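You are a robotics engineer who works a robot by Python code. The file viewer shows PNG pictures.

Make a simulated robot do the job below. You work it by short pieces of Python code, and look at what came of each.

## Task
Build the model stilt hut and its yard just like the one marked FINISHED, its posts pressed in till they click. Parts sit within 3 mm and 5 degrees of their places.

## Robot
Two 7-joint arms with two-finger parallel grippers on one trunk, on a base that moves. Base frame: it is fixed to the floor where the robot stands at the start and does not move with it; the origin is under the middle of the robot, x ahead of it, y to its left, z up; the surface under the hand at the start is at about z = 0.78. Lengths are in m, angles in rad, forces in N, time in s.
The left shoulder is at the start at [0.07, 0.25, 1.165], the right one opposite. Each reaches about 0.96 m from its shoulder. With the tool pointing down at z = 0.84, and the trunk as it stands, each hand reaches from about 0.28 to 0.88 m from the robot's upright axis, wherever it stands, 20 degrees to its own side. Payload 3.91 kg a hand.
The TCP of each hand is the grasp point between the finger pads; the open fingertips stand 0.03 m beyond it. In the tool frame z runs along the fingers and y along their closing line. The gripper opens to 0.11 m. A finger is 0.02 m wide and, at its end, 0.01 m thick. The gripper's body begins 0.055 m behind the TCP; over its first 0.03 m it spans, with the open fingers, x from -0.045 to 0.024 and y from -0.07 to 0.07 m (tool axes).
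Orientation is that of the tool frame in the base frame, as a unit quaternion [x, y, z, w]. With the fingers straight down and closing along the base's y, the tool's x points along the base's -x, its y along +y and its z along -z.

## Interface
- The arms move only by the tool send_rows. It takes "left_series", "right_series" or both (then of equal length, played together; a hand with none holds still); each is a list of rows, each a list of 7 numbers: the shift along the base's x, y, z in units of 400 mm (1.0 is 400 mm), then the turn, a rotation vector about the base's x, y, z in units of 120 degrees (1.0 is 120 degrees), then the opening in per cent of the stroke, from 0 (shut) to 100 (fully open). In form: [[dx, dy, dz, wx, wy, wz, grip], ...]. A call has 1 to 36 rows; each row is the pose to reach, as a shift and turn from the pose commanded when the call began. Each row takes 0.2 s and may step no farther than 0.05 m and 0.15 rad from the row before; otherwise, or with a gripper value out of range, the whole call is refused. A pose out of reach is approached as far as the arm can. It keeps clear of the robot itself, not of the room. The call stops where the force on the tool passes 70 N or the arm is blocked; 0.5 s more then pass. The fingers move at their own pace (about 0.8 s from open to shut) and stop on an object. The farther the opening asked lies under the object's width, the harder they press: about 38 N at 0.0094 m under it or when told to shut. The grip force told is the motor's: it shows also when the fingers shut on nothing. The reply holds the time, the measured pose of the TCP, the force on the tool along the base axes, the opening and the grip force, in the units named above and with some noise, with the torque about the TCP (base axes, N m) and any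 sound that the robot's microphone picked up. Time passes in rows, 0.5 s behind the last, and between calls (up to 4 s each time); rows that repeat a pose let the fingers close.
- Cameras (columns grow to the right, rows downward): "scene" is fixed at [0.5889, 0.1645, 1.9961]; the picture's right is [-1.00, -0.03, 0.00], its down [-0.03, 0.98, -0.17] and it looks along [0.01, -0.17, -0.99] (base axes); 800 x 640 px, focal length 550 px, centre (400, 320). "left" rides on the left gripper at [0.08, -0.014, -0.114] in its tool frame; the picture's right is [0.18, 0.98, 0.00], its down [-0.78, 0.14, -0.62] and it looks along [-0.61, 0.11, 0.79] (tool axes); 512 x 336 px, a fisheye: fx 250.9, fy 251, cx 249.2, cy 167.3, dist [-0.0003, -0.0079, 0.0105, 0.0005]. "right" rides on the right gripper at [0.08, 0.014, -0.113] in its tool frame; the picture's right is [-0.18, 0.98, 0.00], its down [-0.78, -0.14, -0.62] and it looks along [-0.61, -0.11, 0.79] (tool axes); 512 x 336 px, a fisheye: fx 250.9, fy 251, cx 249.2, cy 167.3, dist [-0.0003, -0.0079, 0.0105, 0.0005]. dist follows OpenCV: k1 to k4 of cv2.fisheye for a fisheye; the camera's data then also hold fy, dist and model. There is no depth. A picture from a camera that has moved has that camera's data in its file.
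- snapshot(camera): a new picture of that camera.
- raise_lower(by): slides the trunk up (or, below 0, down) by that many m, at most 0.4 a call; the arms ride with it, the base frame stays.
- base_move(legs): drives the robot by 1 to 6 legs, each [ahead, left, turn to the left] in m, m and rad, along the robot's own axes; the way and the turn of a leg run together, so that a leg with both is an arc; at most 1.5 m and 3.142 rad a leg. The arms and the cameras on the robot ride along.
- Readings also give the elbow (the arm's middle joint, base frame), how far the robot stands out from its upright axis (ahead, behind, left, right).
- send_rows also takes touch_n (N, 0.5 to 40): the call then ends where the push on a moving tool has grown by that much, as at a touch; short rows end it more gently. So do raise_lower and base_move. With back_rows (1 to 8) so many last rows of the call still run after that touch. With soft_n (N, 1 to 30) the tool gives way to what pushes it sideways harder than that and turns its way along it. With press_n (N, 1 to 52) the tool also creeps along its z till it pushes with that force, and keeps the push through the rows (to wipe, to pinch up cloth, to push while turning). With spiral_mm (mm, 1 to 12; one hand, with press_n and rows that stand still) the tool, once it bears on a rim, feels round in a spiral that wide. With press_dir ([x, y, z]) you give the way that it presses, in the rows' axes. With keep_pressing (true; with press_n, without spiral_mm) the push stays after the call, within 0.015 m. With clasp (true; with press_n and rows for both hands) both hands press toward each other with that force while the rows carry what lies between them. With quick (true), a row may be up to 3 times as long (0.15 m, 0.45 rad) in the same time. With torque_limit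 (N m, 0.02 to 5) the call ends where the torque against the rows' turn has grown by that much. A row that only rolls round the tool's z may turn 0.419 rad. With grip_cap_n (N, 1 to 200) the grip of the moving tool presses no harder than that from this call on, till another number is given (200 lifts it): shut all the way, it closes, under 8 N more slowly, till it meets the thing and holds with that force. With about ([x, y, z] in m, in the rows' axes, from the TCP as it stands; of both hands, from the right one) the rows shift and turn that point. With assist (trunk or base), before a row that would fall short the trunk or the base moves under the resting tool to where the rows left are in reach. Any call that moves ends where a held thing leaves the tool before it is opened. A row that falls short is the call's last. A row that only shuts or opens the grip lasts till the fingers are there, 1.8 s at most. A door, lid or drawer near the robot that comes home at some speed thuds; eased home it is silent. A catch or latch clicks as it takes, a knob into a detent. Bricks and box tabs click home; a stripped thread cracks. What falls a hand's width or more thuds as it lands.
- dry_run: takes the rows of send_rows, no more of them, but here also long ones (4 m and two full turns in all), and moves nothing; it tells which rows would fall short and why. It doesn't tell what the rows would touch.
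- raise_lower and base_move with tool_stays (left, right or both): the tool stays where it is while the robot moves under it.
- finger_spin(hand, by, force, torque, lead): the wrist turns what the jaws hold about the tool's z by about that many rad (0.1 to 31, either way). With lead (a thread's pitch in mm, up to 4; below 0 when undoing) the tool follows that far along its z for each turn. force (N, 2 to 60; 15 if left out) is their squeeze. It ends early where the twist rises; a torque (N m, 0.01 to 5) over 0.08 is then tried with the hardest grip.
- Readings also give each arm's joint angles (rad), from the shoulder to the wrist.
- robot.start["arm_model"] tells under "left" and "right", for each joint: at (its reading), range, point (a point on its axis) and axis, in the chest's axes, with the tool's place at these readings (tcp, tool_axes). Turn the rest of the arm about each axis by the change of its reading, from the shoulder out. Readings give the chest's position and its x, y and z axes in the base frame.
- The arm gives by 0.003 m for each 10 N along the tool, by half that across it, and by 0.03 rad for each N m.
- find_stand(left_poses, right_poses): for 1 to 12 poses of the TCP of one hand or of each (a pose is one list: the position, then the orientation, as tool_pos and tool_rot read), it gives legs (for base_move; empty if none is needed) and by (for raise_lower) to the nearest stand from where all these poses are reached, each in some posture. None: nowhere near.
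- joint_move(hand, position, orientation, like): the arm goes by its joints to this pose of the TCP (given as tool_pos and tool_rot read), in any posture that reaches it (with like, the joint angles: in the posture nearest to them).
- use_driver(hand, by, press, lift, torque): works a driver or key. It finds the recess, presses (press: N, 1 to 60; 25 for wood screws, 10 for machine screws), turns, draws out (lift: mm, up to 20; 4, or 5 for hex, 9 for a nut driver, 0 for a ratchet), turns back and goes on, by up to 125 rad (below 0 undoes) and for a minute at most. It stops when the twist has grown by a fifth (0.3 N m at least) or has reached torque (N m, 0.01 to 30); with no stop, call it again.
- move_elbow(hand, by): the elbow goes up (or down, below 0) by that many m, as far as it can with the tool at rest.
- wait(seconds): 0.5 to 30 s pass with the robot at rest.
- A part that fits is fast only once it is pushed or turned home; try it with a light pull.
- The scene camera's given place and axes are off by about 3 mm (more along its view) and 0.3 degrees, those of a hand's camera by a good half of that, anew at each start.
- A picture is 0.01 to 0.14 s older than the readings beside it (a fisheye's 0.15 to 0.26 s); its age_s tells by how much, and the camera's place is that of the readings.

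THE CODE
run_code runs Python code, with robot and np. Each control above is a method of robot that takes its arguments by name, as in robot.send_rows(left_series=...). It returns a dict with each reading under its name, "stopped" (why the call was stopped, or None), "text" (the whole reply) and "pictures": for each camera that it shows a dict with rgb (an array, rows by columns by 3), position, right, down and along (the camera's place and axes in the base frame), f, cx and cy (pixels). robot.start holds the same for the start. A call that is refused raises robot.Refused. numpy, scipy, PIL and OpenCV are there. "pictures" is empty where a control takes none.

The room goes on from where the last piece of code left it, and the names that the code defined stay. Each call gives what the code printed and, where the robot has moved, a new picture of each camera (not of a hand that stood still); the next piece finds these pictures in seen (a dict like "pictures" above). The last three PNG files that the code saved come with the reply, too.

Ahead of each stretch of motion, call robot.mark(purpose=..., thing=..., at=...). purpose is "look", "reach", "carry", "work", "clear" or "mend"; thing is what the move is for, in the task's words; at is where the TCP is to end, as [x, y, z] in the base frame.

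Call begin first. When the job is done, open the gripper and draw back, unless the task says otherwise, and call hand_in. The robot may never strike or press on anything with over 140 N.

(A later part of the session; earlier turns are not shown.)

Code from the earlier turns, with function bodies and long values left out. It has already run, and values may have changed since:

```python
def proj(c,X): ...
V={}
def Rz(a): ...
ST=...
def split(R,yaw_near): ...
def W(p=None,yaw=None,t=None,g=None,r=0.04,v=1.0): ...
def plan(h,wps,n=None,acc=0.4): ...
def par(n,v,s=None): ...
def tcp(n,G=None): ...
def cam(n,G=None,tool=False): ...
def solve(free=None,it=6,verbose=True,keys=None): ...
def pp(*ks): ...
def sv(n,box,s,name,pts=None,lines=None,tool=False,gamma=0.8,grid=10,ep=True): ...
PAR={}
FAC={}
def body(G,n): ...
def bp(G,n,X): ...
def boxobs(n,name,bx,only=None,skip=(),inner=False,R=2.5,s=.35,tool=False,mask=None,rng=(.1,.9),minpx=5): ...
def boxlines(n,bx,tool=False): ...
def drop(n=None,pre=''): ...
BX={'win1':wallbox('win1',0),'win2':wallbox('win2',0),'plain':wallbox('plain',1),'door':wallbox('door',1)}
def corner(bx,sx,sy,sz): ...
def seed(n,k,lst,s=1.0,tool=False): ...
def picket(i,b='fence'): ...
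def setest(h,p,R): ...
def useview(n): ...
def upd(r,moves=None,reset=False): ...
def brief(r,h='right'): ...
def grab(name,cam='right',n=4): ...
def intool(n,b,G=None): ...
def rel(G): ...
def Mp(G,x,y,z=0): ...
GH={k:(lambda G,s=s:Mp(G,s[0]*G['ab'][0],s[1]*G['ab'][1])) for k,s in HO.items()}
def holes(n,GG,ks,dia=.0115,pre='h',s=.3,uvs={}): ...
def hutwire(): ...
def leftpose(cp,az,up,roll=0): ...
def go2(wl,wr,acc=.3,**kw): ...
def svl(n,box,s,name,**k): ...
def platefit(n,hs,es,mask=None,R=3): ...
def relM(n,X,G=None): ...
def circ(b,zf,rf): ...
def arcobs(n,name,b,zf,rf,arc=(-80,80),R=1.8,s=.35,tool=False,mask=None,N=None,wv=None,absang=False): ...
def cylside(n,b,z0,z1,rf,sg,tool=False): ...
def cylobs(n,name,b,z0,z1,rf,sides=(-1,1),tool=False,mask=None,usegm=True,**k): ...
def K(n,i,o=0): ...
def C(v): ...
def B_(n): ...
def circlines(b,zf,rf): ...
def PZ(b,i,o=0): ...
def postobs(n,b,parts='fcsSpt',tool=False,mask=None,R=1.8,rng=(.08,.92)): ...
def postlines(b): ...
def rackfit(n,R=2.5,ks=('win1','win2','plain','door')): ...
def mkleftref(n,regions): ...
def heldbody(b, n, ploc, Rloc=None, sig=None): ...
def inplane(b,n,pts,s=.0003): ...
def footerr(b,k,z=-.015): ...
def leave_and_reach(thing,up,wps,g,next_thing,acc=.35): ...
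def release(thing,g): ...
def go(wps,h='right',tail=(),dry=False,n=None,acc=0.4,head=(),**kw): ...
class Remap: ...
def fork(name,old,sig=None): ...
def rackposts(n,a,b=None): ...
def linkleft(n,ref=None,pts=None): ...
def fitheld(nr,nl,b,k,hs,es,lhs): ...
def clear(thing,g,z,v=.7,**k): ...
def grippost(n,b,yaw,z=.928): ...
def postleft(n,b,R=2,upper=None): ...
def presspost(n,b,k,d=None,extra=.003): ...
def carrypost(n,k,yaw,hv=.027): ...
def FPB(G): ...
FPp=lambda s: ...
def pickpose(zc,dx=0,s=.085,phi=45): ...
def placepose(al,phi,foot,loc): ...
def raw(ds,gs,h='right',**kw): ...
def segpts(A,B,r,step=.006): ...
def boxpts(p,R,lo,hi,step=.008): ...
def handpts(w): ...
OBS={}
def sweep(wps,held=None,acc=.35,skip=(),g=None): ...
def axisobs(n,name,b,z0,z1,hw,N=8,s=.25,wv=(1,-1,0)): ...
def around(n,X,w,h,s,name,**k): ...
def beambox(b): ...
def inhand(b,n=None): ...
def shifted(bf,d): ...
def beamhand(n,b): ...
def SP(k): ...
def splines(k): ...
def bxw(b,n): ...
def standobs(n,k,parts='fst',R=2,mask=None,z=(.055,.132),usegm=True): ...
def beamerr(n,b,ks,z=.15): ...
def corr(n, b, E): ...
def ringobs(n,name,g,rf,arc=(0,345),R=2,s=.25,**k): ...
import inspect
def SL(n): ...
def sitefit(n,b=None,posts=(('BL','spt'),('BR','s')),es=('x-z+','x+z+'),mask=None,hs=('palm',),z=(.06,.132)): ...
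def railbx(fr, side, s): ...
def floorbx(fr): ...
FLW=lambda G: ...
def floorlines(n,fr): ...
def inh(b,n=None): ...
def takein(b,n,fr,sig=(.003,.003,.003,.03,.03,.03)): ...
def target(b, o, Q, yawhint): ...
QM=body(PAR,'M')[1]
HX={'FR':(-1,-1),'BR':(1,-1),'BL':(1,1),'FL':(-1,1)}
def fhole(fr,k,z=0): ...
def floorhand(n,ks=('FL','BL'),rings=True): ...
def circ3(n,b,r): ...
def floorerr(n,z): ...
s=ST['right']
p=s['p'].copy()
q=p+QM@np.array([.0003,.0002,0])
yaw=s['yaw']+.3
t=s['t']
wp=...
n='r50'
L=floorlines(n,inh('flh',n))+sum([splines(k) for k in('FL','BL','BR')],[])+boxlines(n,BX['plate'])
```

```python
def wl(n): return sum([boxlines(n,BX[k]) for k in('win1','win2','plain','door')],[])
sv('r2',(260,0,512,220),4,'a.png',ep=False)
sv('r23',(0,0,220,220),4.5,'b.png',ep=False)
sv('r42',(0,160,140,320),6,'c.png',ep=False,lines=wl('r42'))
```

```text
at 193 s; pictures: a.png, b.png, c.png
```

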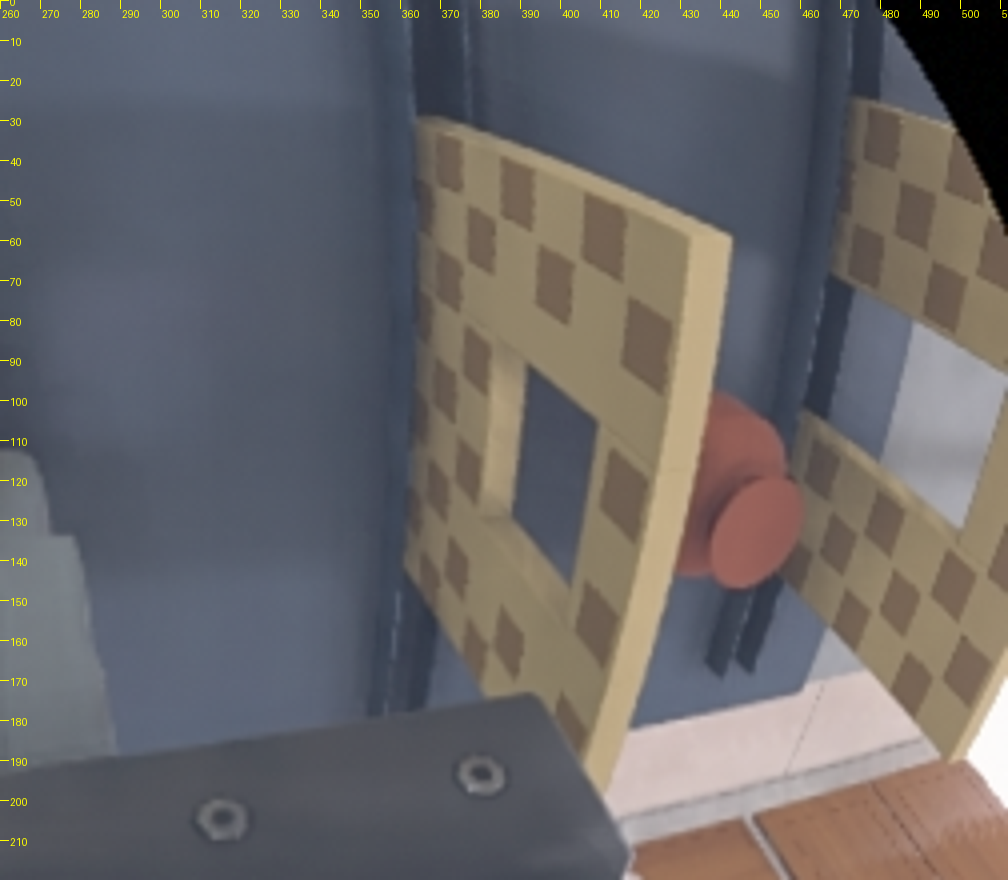

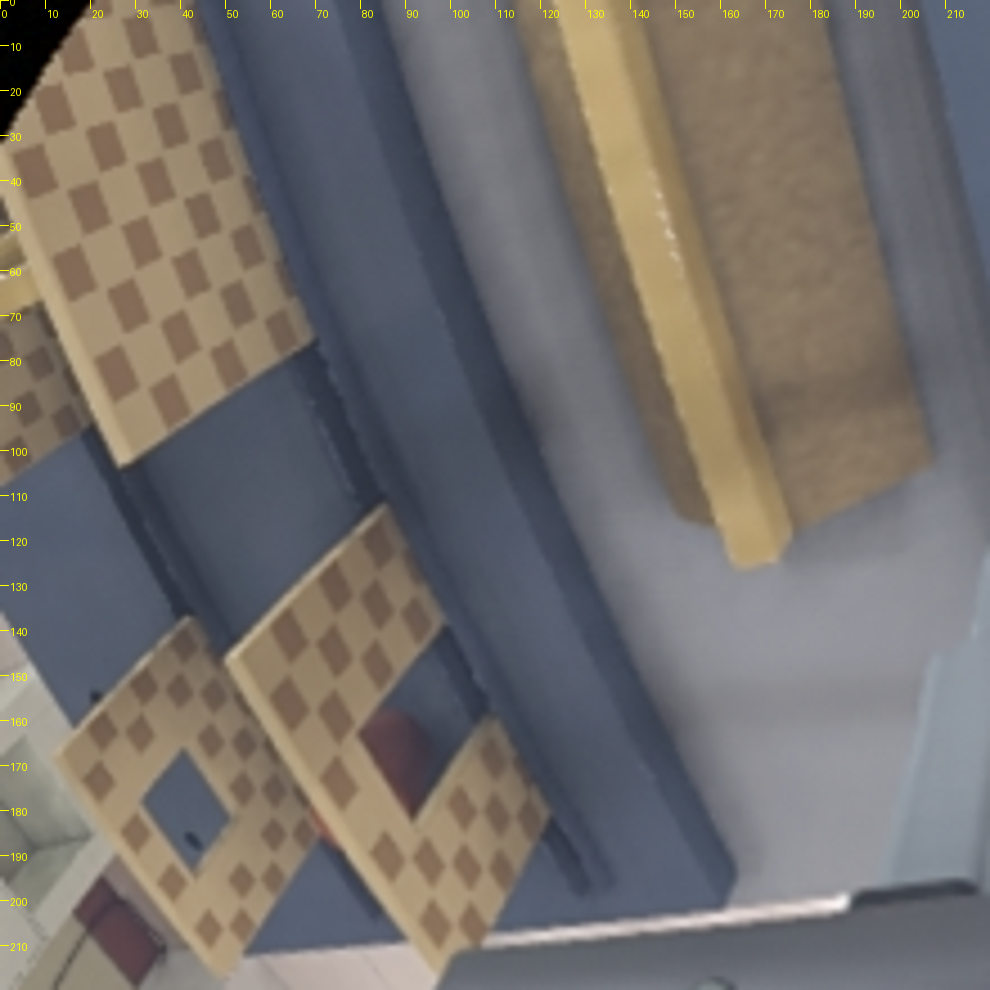

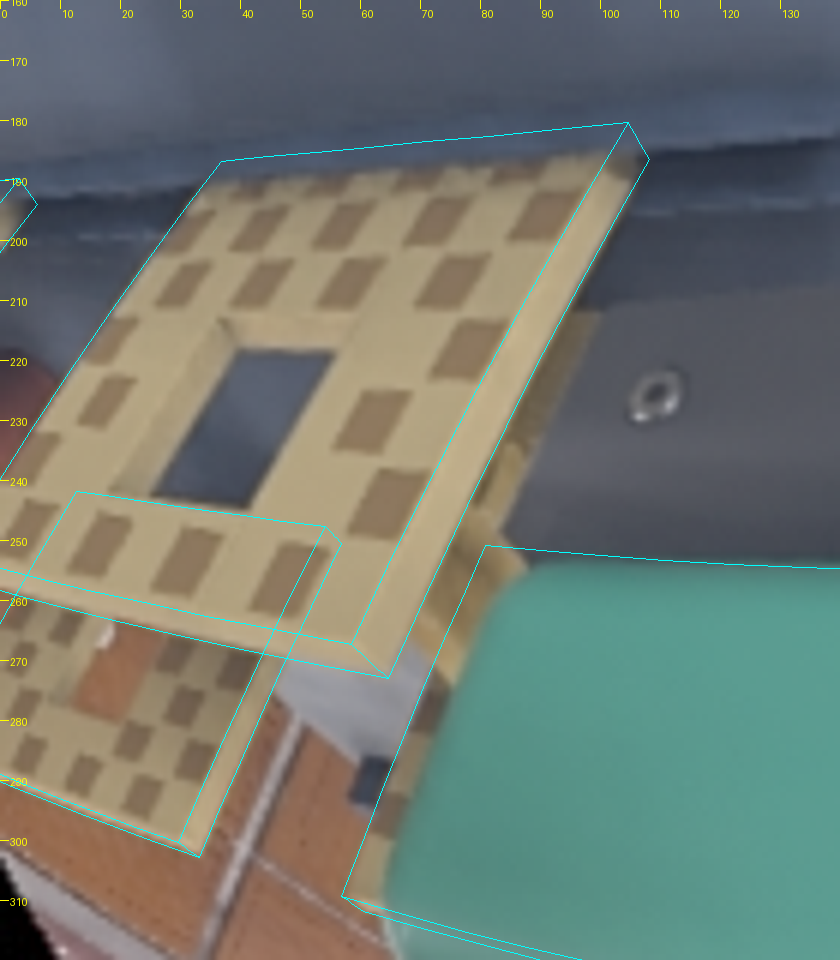

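```python
import cv2
from PIL import Image, ImageDraw
def rect(n,o,u,v,ur,vr,res=.0004):
    us=np.arange(ur[0],ur[1],res); vs=np.arange(vr[1],vr[0],-res); U,Vv=np.meshgrid(us,vs)
    P_=o+U[...,None]*u+Vv[...,None]*v; uv=proj(cam(n),P_.reshape(-1,3)).reshape(U.shape+(2,)).astype(np.float32)
    return cv2.remap(np.asarray(V[n]['rgb']).astype(np.float32),uv[...,0],uv[...,1],cv2.INTER_CUBIC).clip(0,255).astype(np.uint8)
def tile(ims,name,labels=None,cols=3):
    h=max(i.shape[0] for i in ims); w=max(i.shape[1] for i in ims); rows=(len(ims)+cols-1)//cols
    T=Image.new('RGB',(cols*(w+4),rows*(h+4)))
    for j,i in enumerate(ims):
        T.paste(Image.fromarray(i),((j%cols)*(w+4),(j//cols)*(h+4)))
        if labels: ImageDraw.Draw(T).text(((j%cols)*(w+4)+3,(j//cols)*(h+4)+3),labels[j],fill=(255,255,0))
    T.save(name)
print(BX['door'](PAR))
ims=[];lb=[]
for k,ns in(('door',('r1','r23')),('win2',('r2','r23')),('win1',('r42','r18')),('plain',('right0','r18'))):
    o,Q=body(PAR,k)
    for n in ns:
        side=np.sign((cam(n)['position']-o)@Q[:,1]); 
        ims.append(rect(n,o+Q[:,1]*side*.003,Q[:,0],Q[:,2],(-.06,.06),(-.082,.004))); lb.append(f'{k} {n} side {side} (right=+y)')
tile(ims,'a.png',lb,cols=2)
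svl('l50',(290,40,420,200),7,'b.png')
sv('r39',(300,0,512,200),5,'c.png',ep=False)
```

```text
(array([ 0.6293, -0.4306,  0.8785]), array([[-0.1112, -0.9938,  0.0029],
       [ 0.9938, -0.1112,  0.0015],
       [-0.0011,  0.0031,  1.    ]]), array([-0.0545, -0.0031, -0.078 ]), array([0.0545, 0.0031, 0.    ]))
at 193 s; pictures: a.png, b.png, c.png
```

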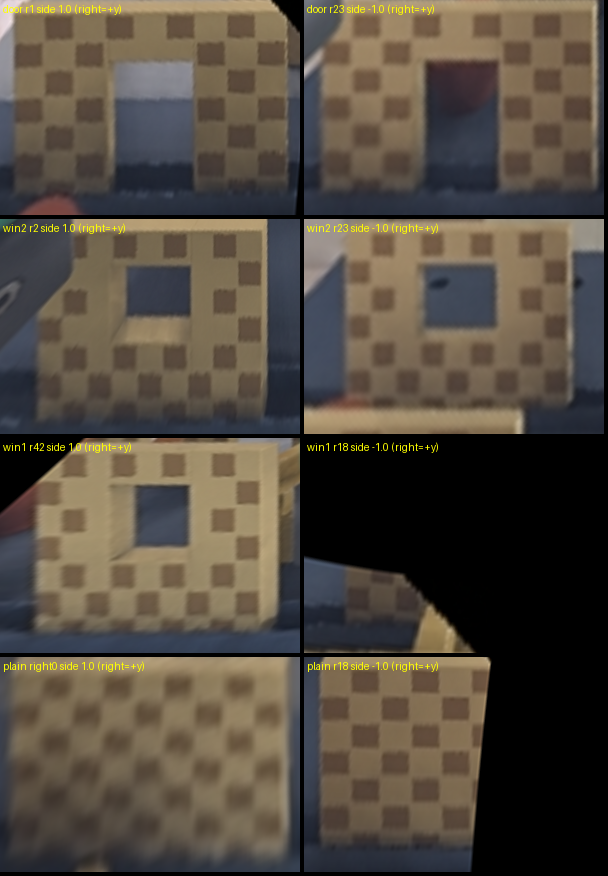

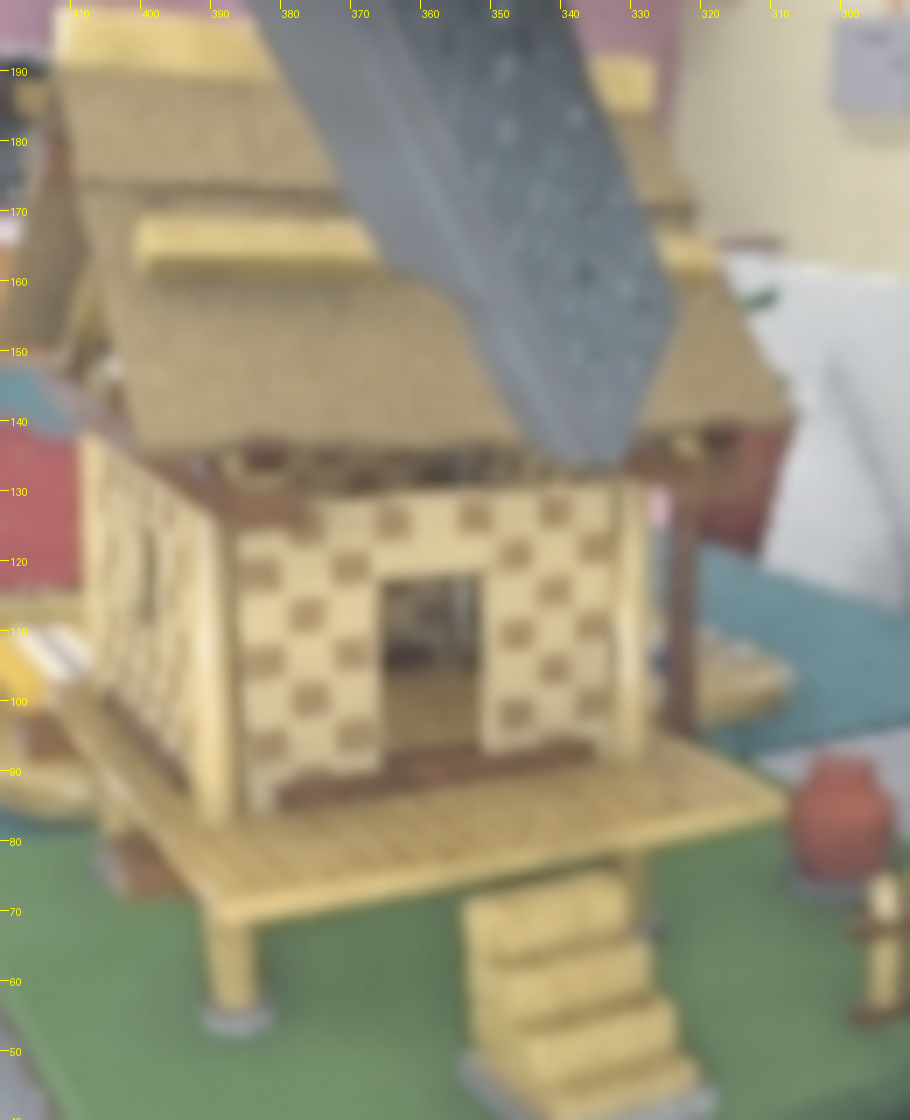

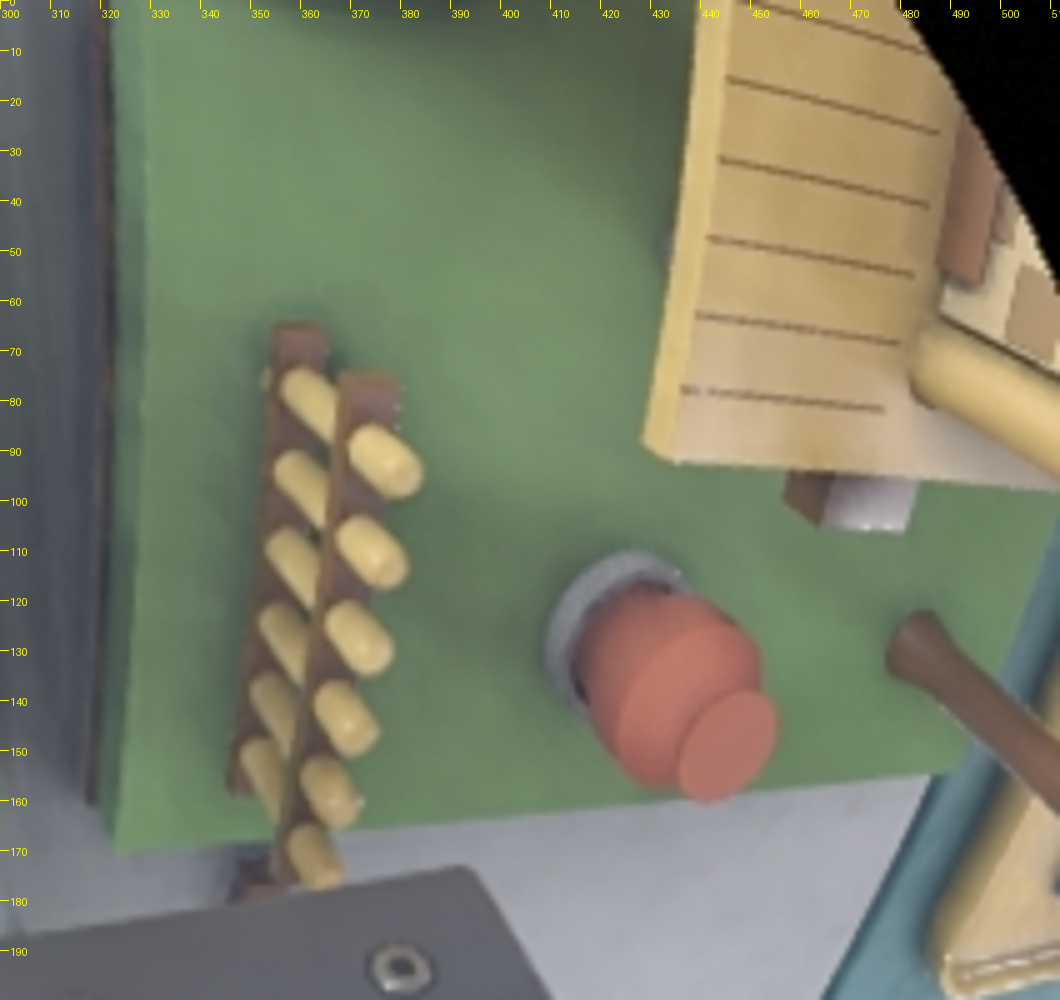

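```python
def wallpick(k,yawhint=-84,dz=.008):
    o,Q=body(PAR,k); y=np.degrees(PAR[k][5]); y=y+180*round((yawhint-y)/180); return o+[0,0,dz],y
OBS['floor']=np.array([[*bp(PAR,'fl2',[x,y,0]),.004] for x in np.linspace(-.103,.07,15) for y in np.linspace(-.08,.08,14)])
p=ST['right']['p'].copy(); pk,yp=wallpick('plain'); print(pk,yp)
robot.mark(purpose='clear',thing='floor',at=[float(p[0]),float(p[1]),0.97])
wp1=[W([p[0],p[1],0.97],ST['right']['yaw'],g=26,v=.8)]
r=go(wp1,head=[26],acc=.5)
p=ST['right']['p'].copy()
wp=[W([p[0]+.003,p[1]-.005,1.025],-80,g=26,r=.03),W([.52,.15,1.025],-82,r=.06),W([pk[0],pk[1]+.0,.96],yp,r=.04),W(pk,yp,g=26,v=.5)]
go(wp,dry=True); sweep(wp,g=.028)
```

```text
[ 0.6119 -0.272   0.8865] -83.6371633131939
grip [26, 26, 26, 26, 26]
t 194.6 stop: None | est [0.4457 0.341  0.97  ] -79.29 read [0.4445 0.3398 0.9706] yaw -79.13 tilt [0.32 0.03] 
    F [-0.2, 0.2, 0.8] Tq [0.05, 0.0, -0.02] w 0.029 gf 0.0 q [1.274, 0.222, -1.457, 1.546, -1.866, 1.6, 0.201] elb [0.5656, -0.0146, 1.1562]
20 rows: every row is in reach
20 rows; nearest: [((0.011, 18), ('hand', 'plain')), ((0.032, 3), ('hand', 'postFR')), ((0.044, 19), ('hand', 'cap')), ((0.049, 0), ('hand', 'postFL'))]
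at 195 s; pictures: scene, right
```

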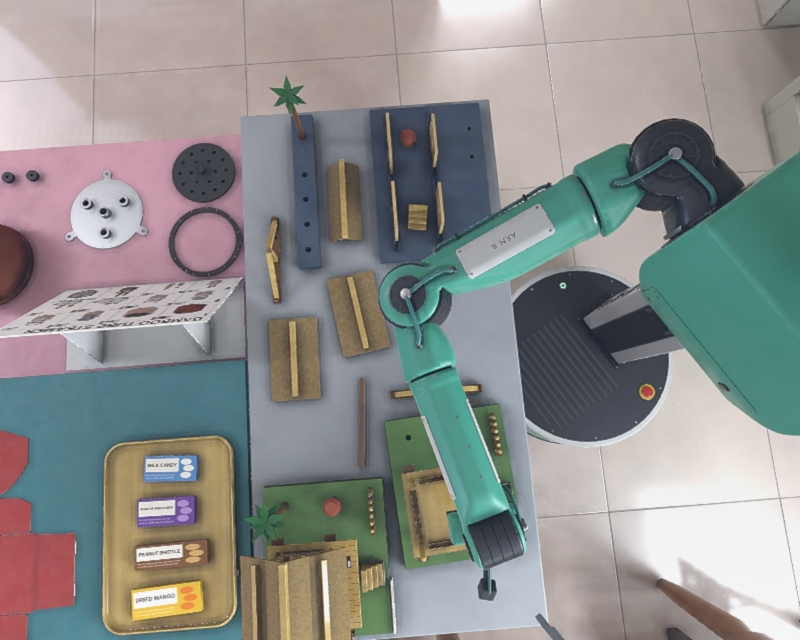

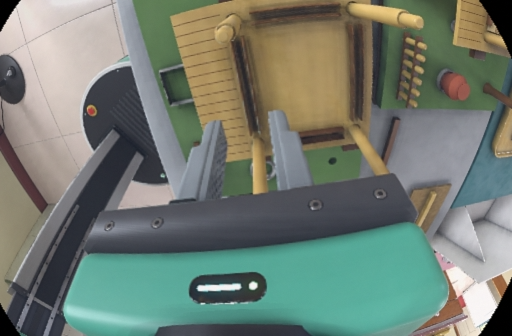

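```python
grab('r51'); n='r51'; FL2=lambda G:body(G,'fl2')
drop('r50','S'); drop('r50','P'); drop('r50','T')
def floorfit(n,mask=None,es=('x-z+','x+z+','y+z+','y-z+'),R=2.5,rails=()):
    boxobs(n,'fl2',floorbx(FL2),only=list(es),R=R,mask=mask,rng=(.03,.97))
    for sd,s,on in rails: boxobs(n,f'rail{sd}{s}',railbx(FL2,sd,s),only=on,R=1.5,mask=mask,rng=(.08,.92))
nofing=lambda p:not(175<p[0]<312 and p[1]>105) and p[1]<178
for it in range(2):
    standobs(n,'FL','t',z=(.07,.132),R=2); standobs(n,'BL','spt',z=(.07,.132),R=2.5); standobs(n,'BR','s',z=(.07,.132),R=2.5,mask=nofing); standobs(n,'FR','s',z=(.07,.132),R=2)
    boxobs(n,'plate',BX['plate'],only=['x-z+','x+z+','y-z+'],R=2.5,rng=(.03,.97),mask=lambda p:nofing(p) and (p[0]<250 or 30<p[1]))
    holes(n,GH,['palm'])
    floorfit(n,mask=lambda p:nofing(p) and not (p[0]>345 and (p[1]<25 or p[1]>120)))
    solve(free=['T:'+n,'fl2'])
pp('fl2'); print(QM.T@(PAR['fl2'][:3]-PAR['M'][:3]), tcp(n)[0], split(tcp(n)[1],-80))
L=floorlines(n,FL2)+sum([splines(k) for k in HX],[])+boxlines(n,BX['plate'])
sv(n,(130,0,430,200),3.6,'a.png',lines=L)
```

```text
no edge r51 plate:y-z+
   r51 palm [-0.3  0.8] dia 10.3;
factors 17 rms 1.47 worst [(('r51', 'PBL+1'), 3.5), (('r51', 'SBL+1'), 2.7), (('r51', 'SFR-1'), 2.3), (('r51', 'TFL'), 1.9), (('r51', 'SBR-1'), 1.8)]
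no edge r51 plate:y-z+
   r51 palm [-0.1  0.2] dia 10.2;
factors 17 rms 1.35 worst [(('r51', 'PBL+1'), 3.4), (('r51', 'SBL+1'), 2.8), (('r51', 'SFR-1'), 1.7)]
  fl2 [0.4953 0.3514 0.8639 0.0022 0.0001 0.1878] +- [0.21 0.25 0.37 3.56 3.9  2.71]
[-0.0005  0.0006  0.0589] [0.4451 0.3392 0.9687] (np.float64(-79.28832165322355), array([ 0.0055, -0.0007,  0.    ]))
at 195 s; pictures: a.png
```

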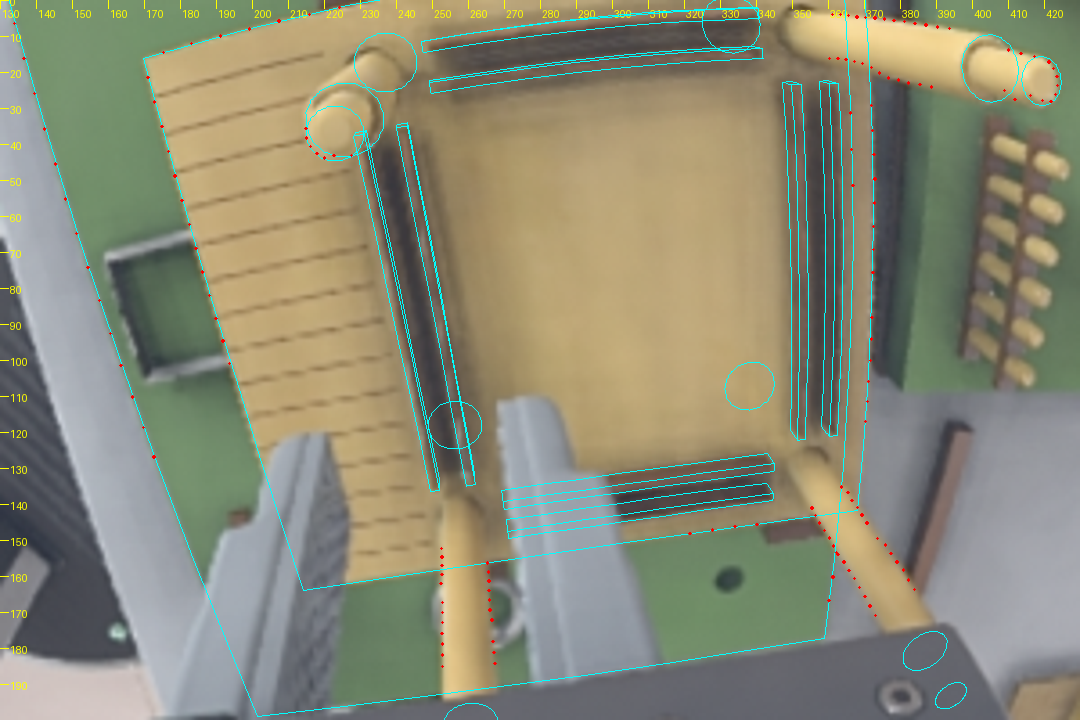

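```python
drop('r51','plate:x+z+'); drop('r51','PBL'); drop('r51','SBL'); solve(free=['T:r51','fl2']); pp('fl2'); print(tcp('r51')[0])
useview('r51'); p=ST['right']['p'].copy()
wp=[W([p[0]+.003,p[1]-.005,1.025],-80,g=26,r=.03),W([.52,.15,1.025],-82,r=.06),W([pk[0],pk[1]+.0,.965],yp,r=.035),W(pk,yp,g=26,v=.4)]
robot.mark(purpose='reach',thing='back wall',at=[float(x) for x in pk])
r=go(wp); grab('r52'); n='r52'
sv(n,(130,0,400,220),4,'a.png',lines=wl(n))
```

```text
factors 12 rms 0.90 worst [(('r51', 'SFR-1'), 1.7)]
  fl2 [0.4953 0.3514 0.8638 0.0022 0.0001 0.1878] +- [0.22 0.27 0.39 3.57 3.9  2.72]
[0.4452 0.3392 0.9687]
grip [26, 26, 26, 26, 26, 26, 26, 26, 26, 26, 26, 26, 26, 26, 26, 26, 26, 26, 26, 26, 26]
t 199.7 stop: None | est [ 0.6119 -0.272   0.8865] -83.64 read [ 0.6132 -0.2717  0.887 ] yaw -83.51 tilt [0.24 0.09] 
    F [0.4, -0.4, 0.0] Tq [-0.01, -0.02, -0.04] w 0.029 gf 0.1 q [0.92, 1.721, -1.559, 2.04, -1.794, 0.963, -0.639] elb [0.441, -0.5253, 1.2908]
at 200 s; pictures: scene, right, a.png
```

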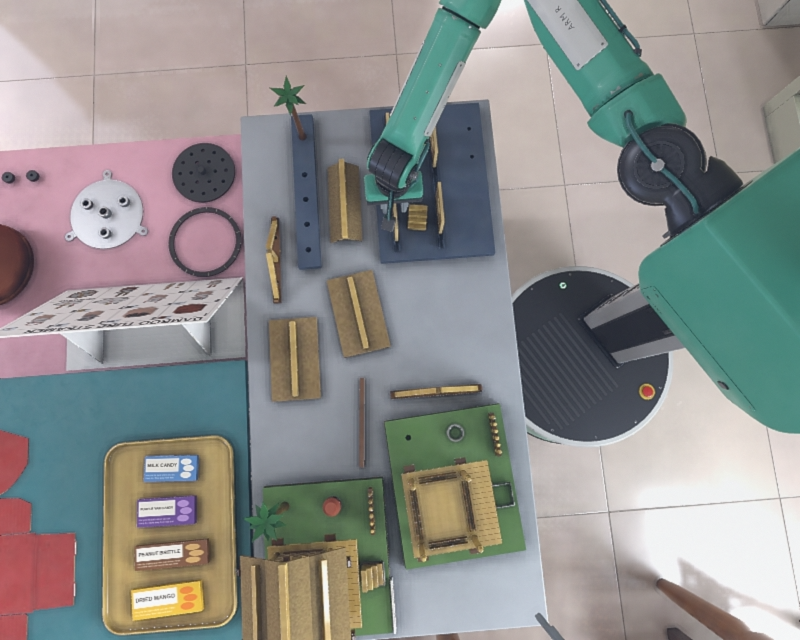

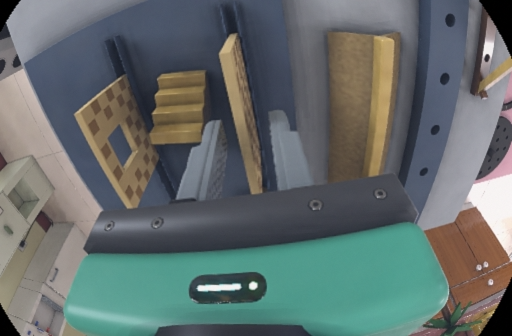

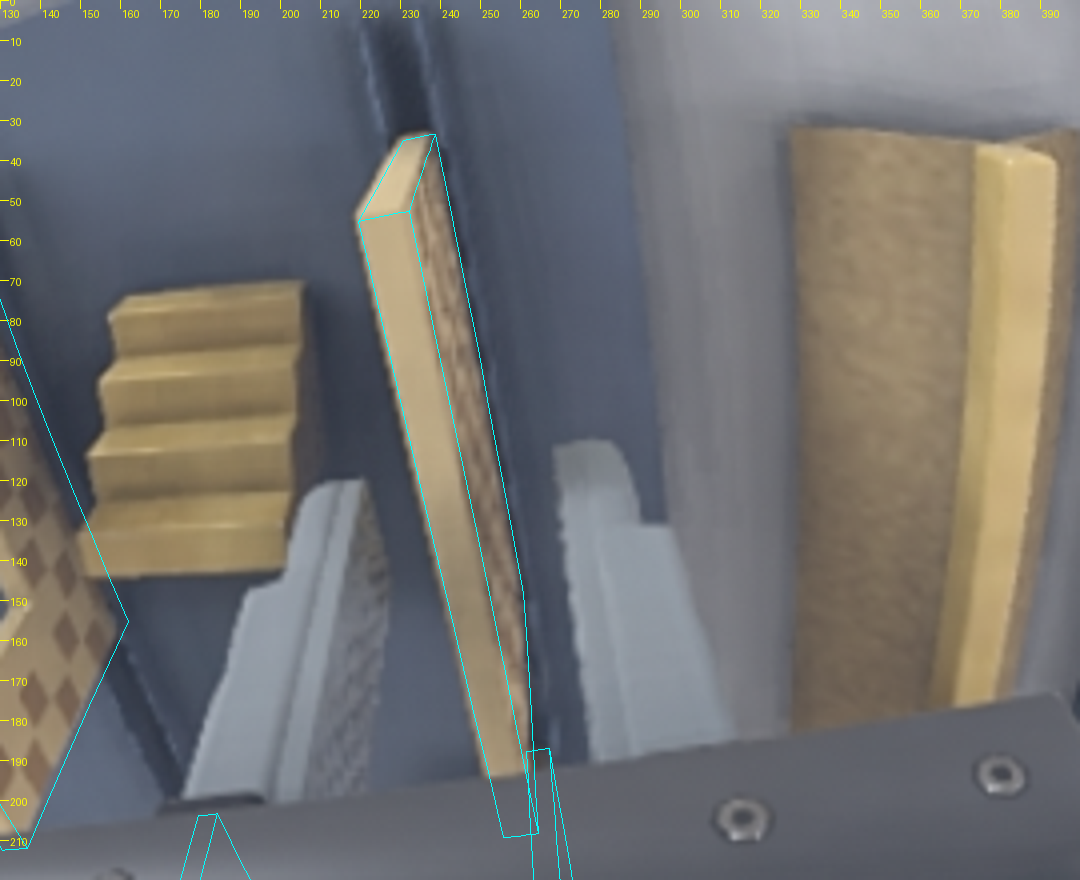

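```python
n='r52'
nof=lambda p:p[1]<170
def rackwalls(n,ks,mask=nof,free=()):
    for it in range(2):
        for k in ks: boxobs(n,k,BX[k],skip=[e for e in('y-z-','y+z-','x-z-','x+z-')],R=2.5 if it==0 else 1.8,mask=mask,rng=(.08,.85))
        solve(free=['T:'+n]+list(free),verbose=it==1)
rackwalls(n,['plain','win1'])
p,R=tcp(n); o,Q=body(PAR,'plain'); print(p,R.T@(o-p),(R.T@Q).round(4),split(R,-84))
sv(n,(60,0,300,220),4.5,'a.png',lines=wl(n))
```

```text
no edge r52 plain:x-z+
no edge r52 win1:x-z+
no edge r52 plain:x-z+
no edge r52 win1:x-z+
factors 6 rms 0.50 worst []
[ 0.6129 -0.273   0.887 ] [ 0.0011 -0.0009  0.0086] [[ 1.      0.0037  0.0046]
 [ 0.0037 -1.     -0.0014]
 [ 0.0046  0.0014 -1.    ]] (np.float64(-83.4259868836824), array([0.0043, 0.0014, 0.    ]))
at 200 s; pictures: a.png
```

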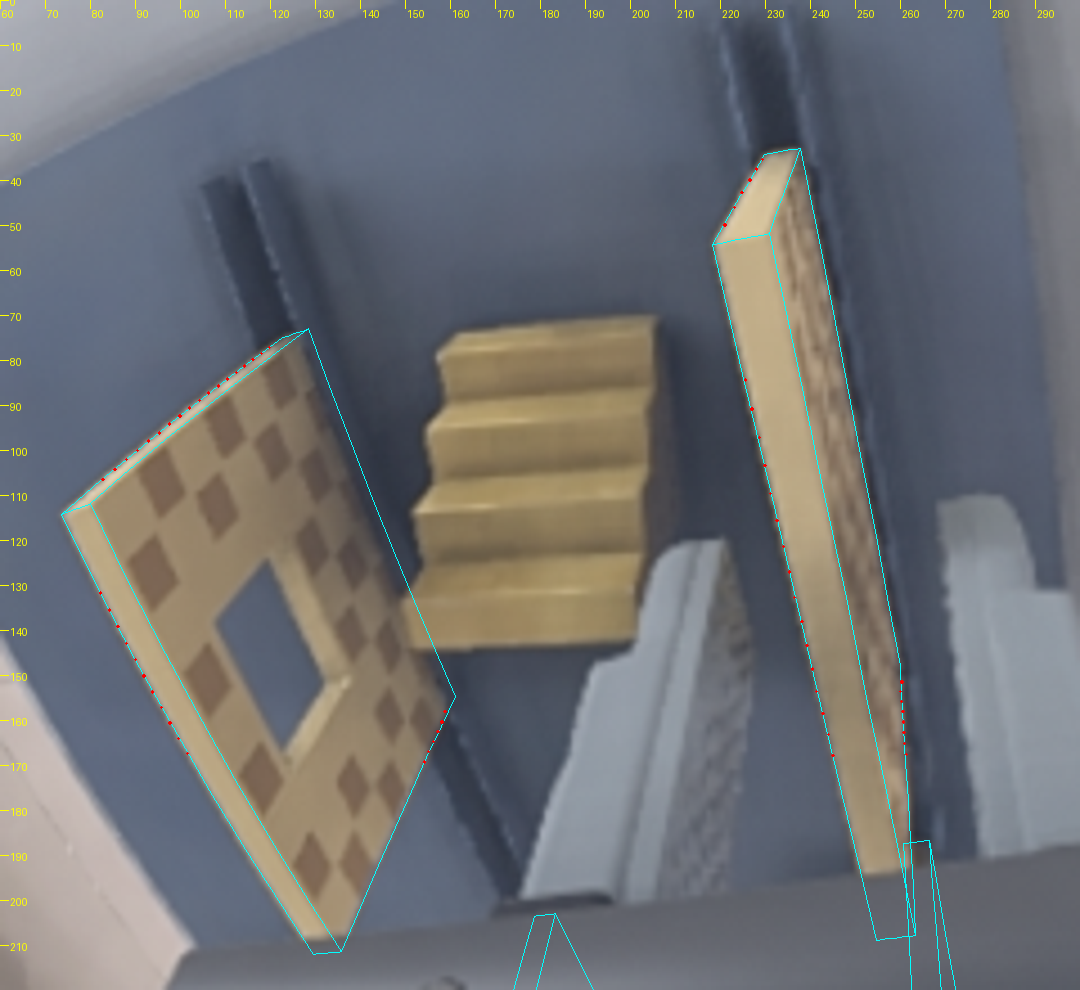

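```python
useview('r52'); r=raw([[0,0,0]],[0]); grab('r53'); n='r53'
takein('wh1','r52',lambda G:body(G,'plain'),sig=(.0015,.0003,.001,.006,.006,.004)); 
def recentre(b,sig=(.0015,.0003,.001,.006,.006,.004)):
    x=PAR[b].copy(); x[1]=0; x[3]=0; x[5]=0; par(b,x,list(sig))
recentre('wh1')
def wallbx(fr,li): return lambda G:(*fr(G),np.array([-G['wdim'][li]/2,-G['wdim'][2]/2,-G['wdim'][3]]),np.array([G['wdim'][li]/2,G['wdim'][2]/2,0]))
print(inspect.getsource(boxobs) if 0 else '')
def wallhand(n,b,li,only=None,mask=lambda p:p[1]<108):
    for it in range(2):
        boxobs(n,b,wallbx(inh(b),li),only=only,R=2.5 if it==0 else 1.6,tool=True,mask=mask,rng=(.05,.97),minpx=4,s=.3)
        solve(free=[b],verbose=it==1)
    pp(b)
wallhand(n,'wh1',1)
print([k for k in FAC if k[0]==n])
sv(n,(190,15,290,125),9,'a.png',lines=boxlines(n,wallbx(inh('wh1',n),1)))
```

```text
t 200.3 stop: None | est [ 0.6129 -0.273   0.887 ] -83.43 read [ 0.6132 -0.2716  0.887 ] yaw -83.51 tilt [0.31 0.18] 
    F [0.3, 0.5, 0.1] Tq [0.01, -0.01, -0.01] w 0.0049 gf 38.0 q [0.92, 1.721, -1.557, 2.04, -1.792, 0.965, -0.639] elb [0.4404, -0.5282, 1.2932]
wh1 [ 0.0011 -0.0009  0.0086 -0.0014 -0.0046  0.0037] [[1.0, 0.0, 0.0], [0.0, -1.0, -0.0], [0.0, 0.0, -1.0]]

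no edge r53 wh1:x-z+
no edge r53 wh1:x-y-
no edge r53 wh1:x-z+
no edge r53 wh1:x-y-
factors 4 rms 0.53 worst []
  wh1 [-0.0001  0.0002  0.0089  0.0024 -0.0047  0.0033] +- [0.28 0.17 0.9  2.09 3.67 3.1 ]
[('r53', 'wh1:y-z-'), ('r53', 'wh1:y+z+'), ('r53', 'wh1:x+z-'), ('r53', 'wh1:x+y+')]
at 200 s; pictures: scene, right, a.png
```

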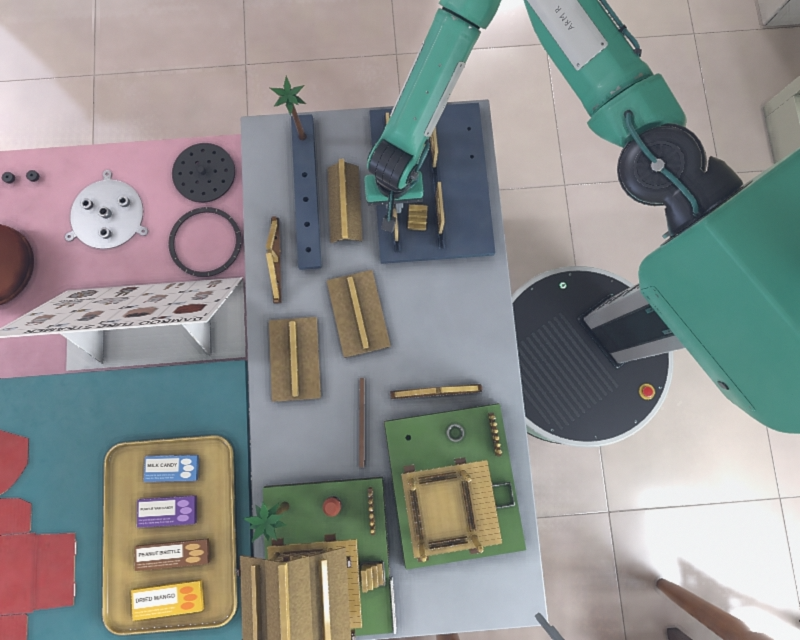

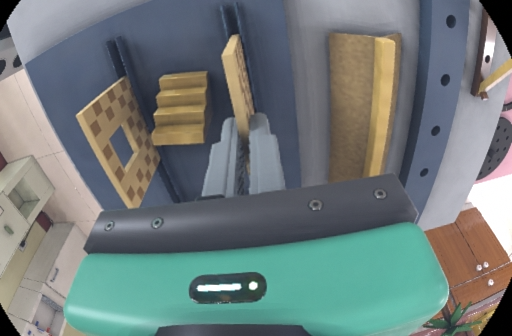

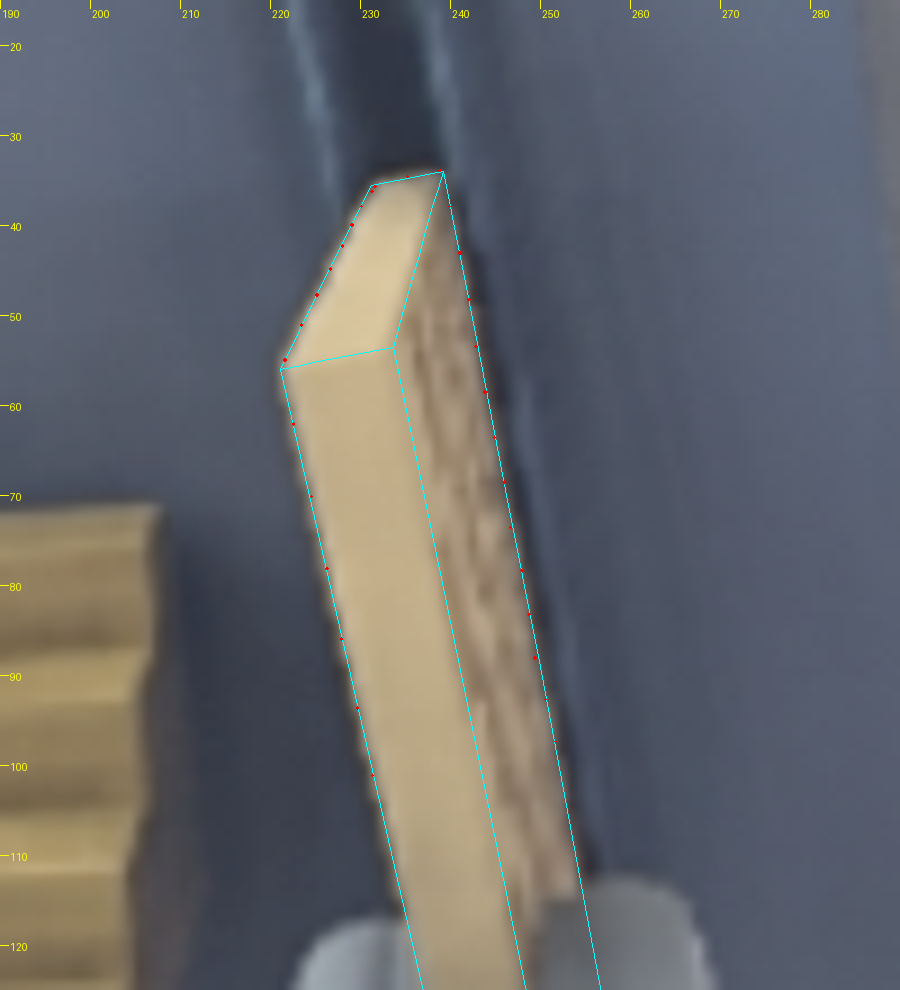

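```python
OBS.pop('plain')
def slot(side,G=None):
    # top-centre frame of a wall seated in that groove
    def f(G):
        o,Q=body(G,'fl2'); a,b=G['ab']; c={'B':[a,0],'F':[-a,0],'L':[0,b],'R':[0,-b]}[side]
        return o+Q@np.r_[c,G['wdim'][3]],Q@(Rz(90) if side in'FB' else np.eye(3))
    return f
def wallheld(li): return np.array([[x,0,z,.003] for x in np.linspace(-1,1,12)*(PAR['wdim'][li]/2-.003) for z in np.linspace(.012,.084,8)])
o,Q=slot('B')(PAR); mid=(shifted(SP('BL'),[0,0,.14])(PAR)[0]+shifted(SP('BR'),[0,0,.14])(PAR)[0])/2; print(o,mid)
tg,ty,tt=target('wh1',o,Q,-80); print(tg,ty,tt)
tg[2]=1.040; p=ST['right']['p'].copy()
wp=[W([p[0],p[1],.905],ST['right']['yaw'],v=.3,r=.005),W([p[0],p[1],.99],ST['right']['yaw'],v=.8,r=.03),W([.58,.05,1.085],-81,r=.08),W([tg[0],tg[1],1.085],ty,r=.025),W(tg,ty,v=.25)]
go(wp,dry=True,acc=.35); sweep(wp,wallheld(1),g=.006)
```

```text
[0.5464 0.361  0.9418] [0.547  0.3607 0.9449]
[0.5462 0.361  0.9507] -79.05109936839125 [ 0.0073 -0.0009  0.    ]
22 rows: every row is in reach
22 rows; nearest: [((0.0, 21), ('held', 'postBL')), ((0.003, 21), ('held', 'postBR'))]
at 200 s; pictures: scene
```

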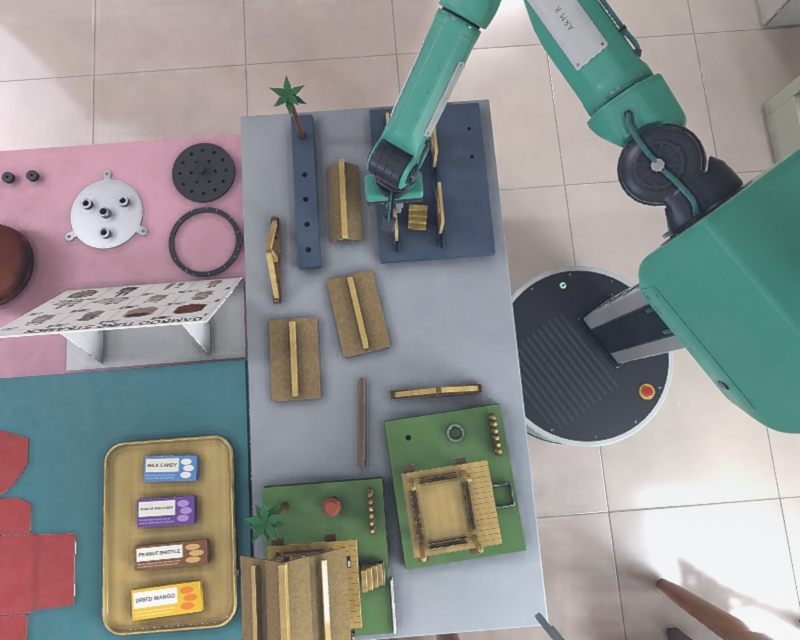

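```python
robot.mark(purpose='carry',thing='back wall',at=[float(tg[0]),float(tg[1]),0.949])
r=go(wp,acc=.35); grab('r54'); grab('l54','left'); n='r54'
wallhand(n,'wh1',1)
def sitelines(n,b=None,li=1):
    L=floorlines(n,FL2)+sum([splines(k) for k in HX],[])+boxlines(n,BX['plate'])
    if b: L+=boxlines(n,wallbx(inh(b,n),li))
    return L
sv(n,(110,0,350,180),4.5,'a.png',lines=sitelines(n,'wh1'))
```

```text
grip [0, 0, 0, 0, 0, 0, 0, 0, 0, 0, 0, 0, 0, 0, 0, 0, 0, 0, 0, 0, 0, 0]
t 205.7 stop: None | est [0.5462 0.361  1.04  ] -79.05 read [0.545  0.3618 1.0421] yaw -79.29 tilt [0.31 0.19] 
    F [-0.1, -1.0, 0.0] Tq [0.0, 0.01, -0.01] w 0.0049 gf 38.4 q [1.386, 0.229, -1.365, 1.311, -1.789, 1.67, -0.047] elb [0.5756, -0.0107, 1.1954]
no edge r54 wh1:x-z+
no edge r54 wh1:x-y-
no edge r54 wh1:x-z+
no edge r54 wh1:x-y-
factors 8 rms 1.29 worst [(('r54', 'wh1:x+z-'), 2.6)]
  wh1 [-0.      0.0001  0.0087  0.0017 -0.0039  0.0023] +- [0.25 0.17 0.9  1.7  3.08 2.83]
at 206 s; pictures: scene, right, a.png
```

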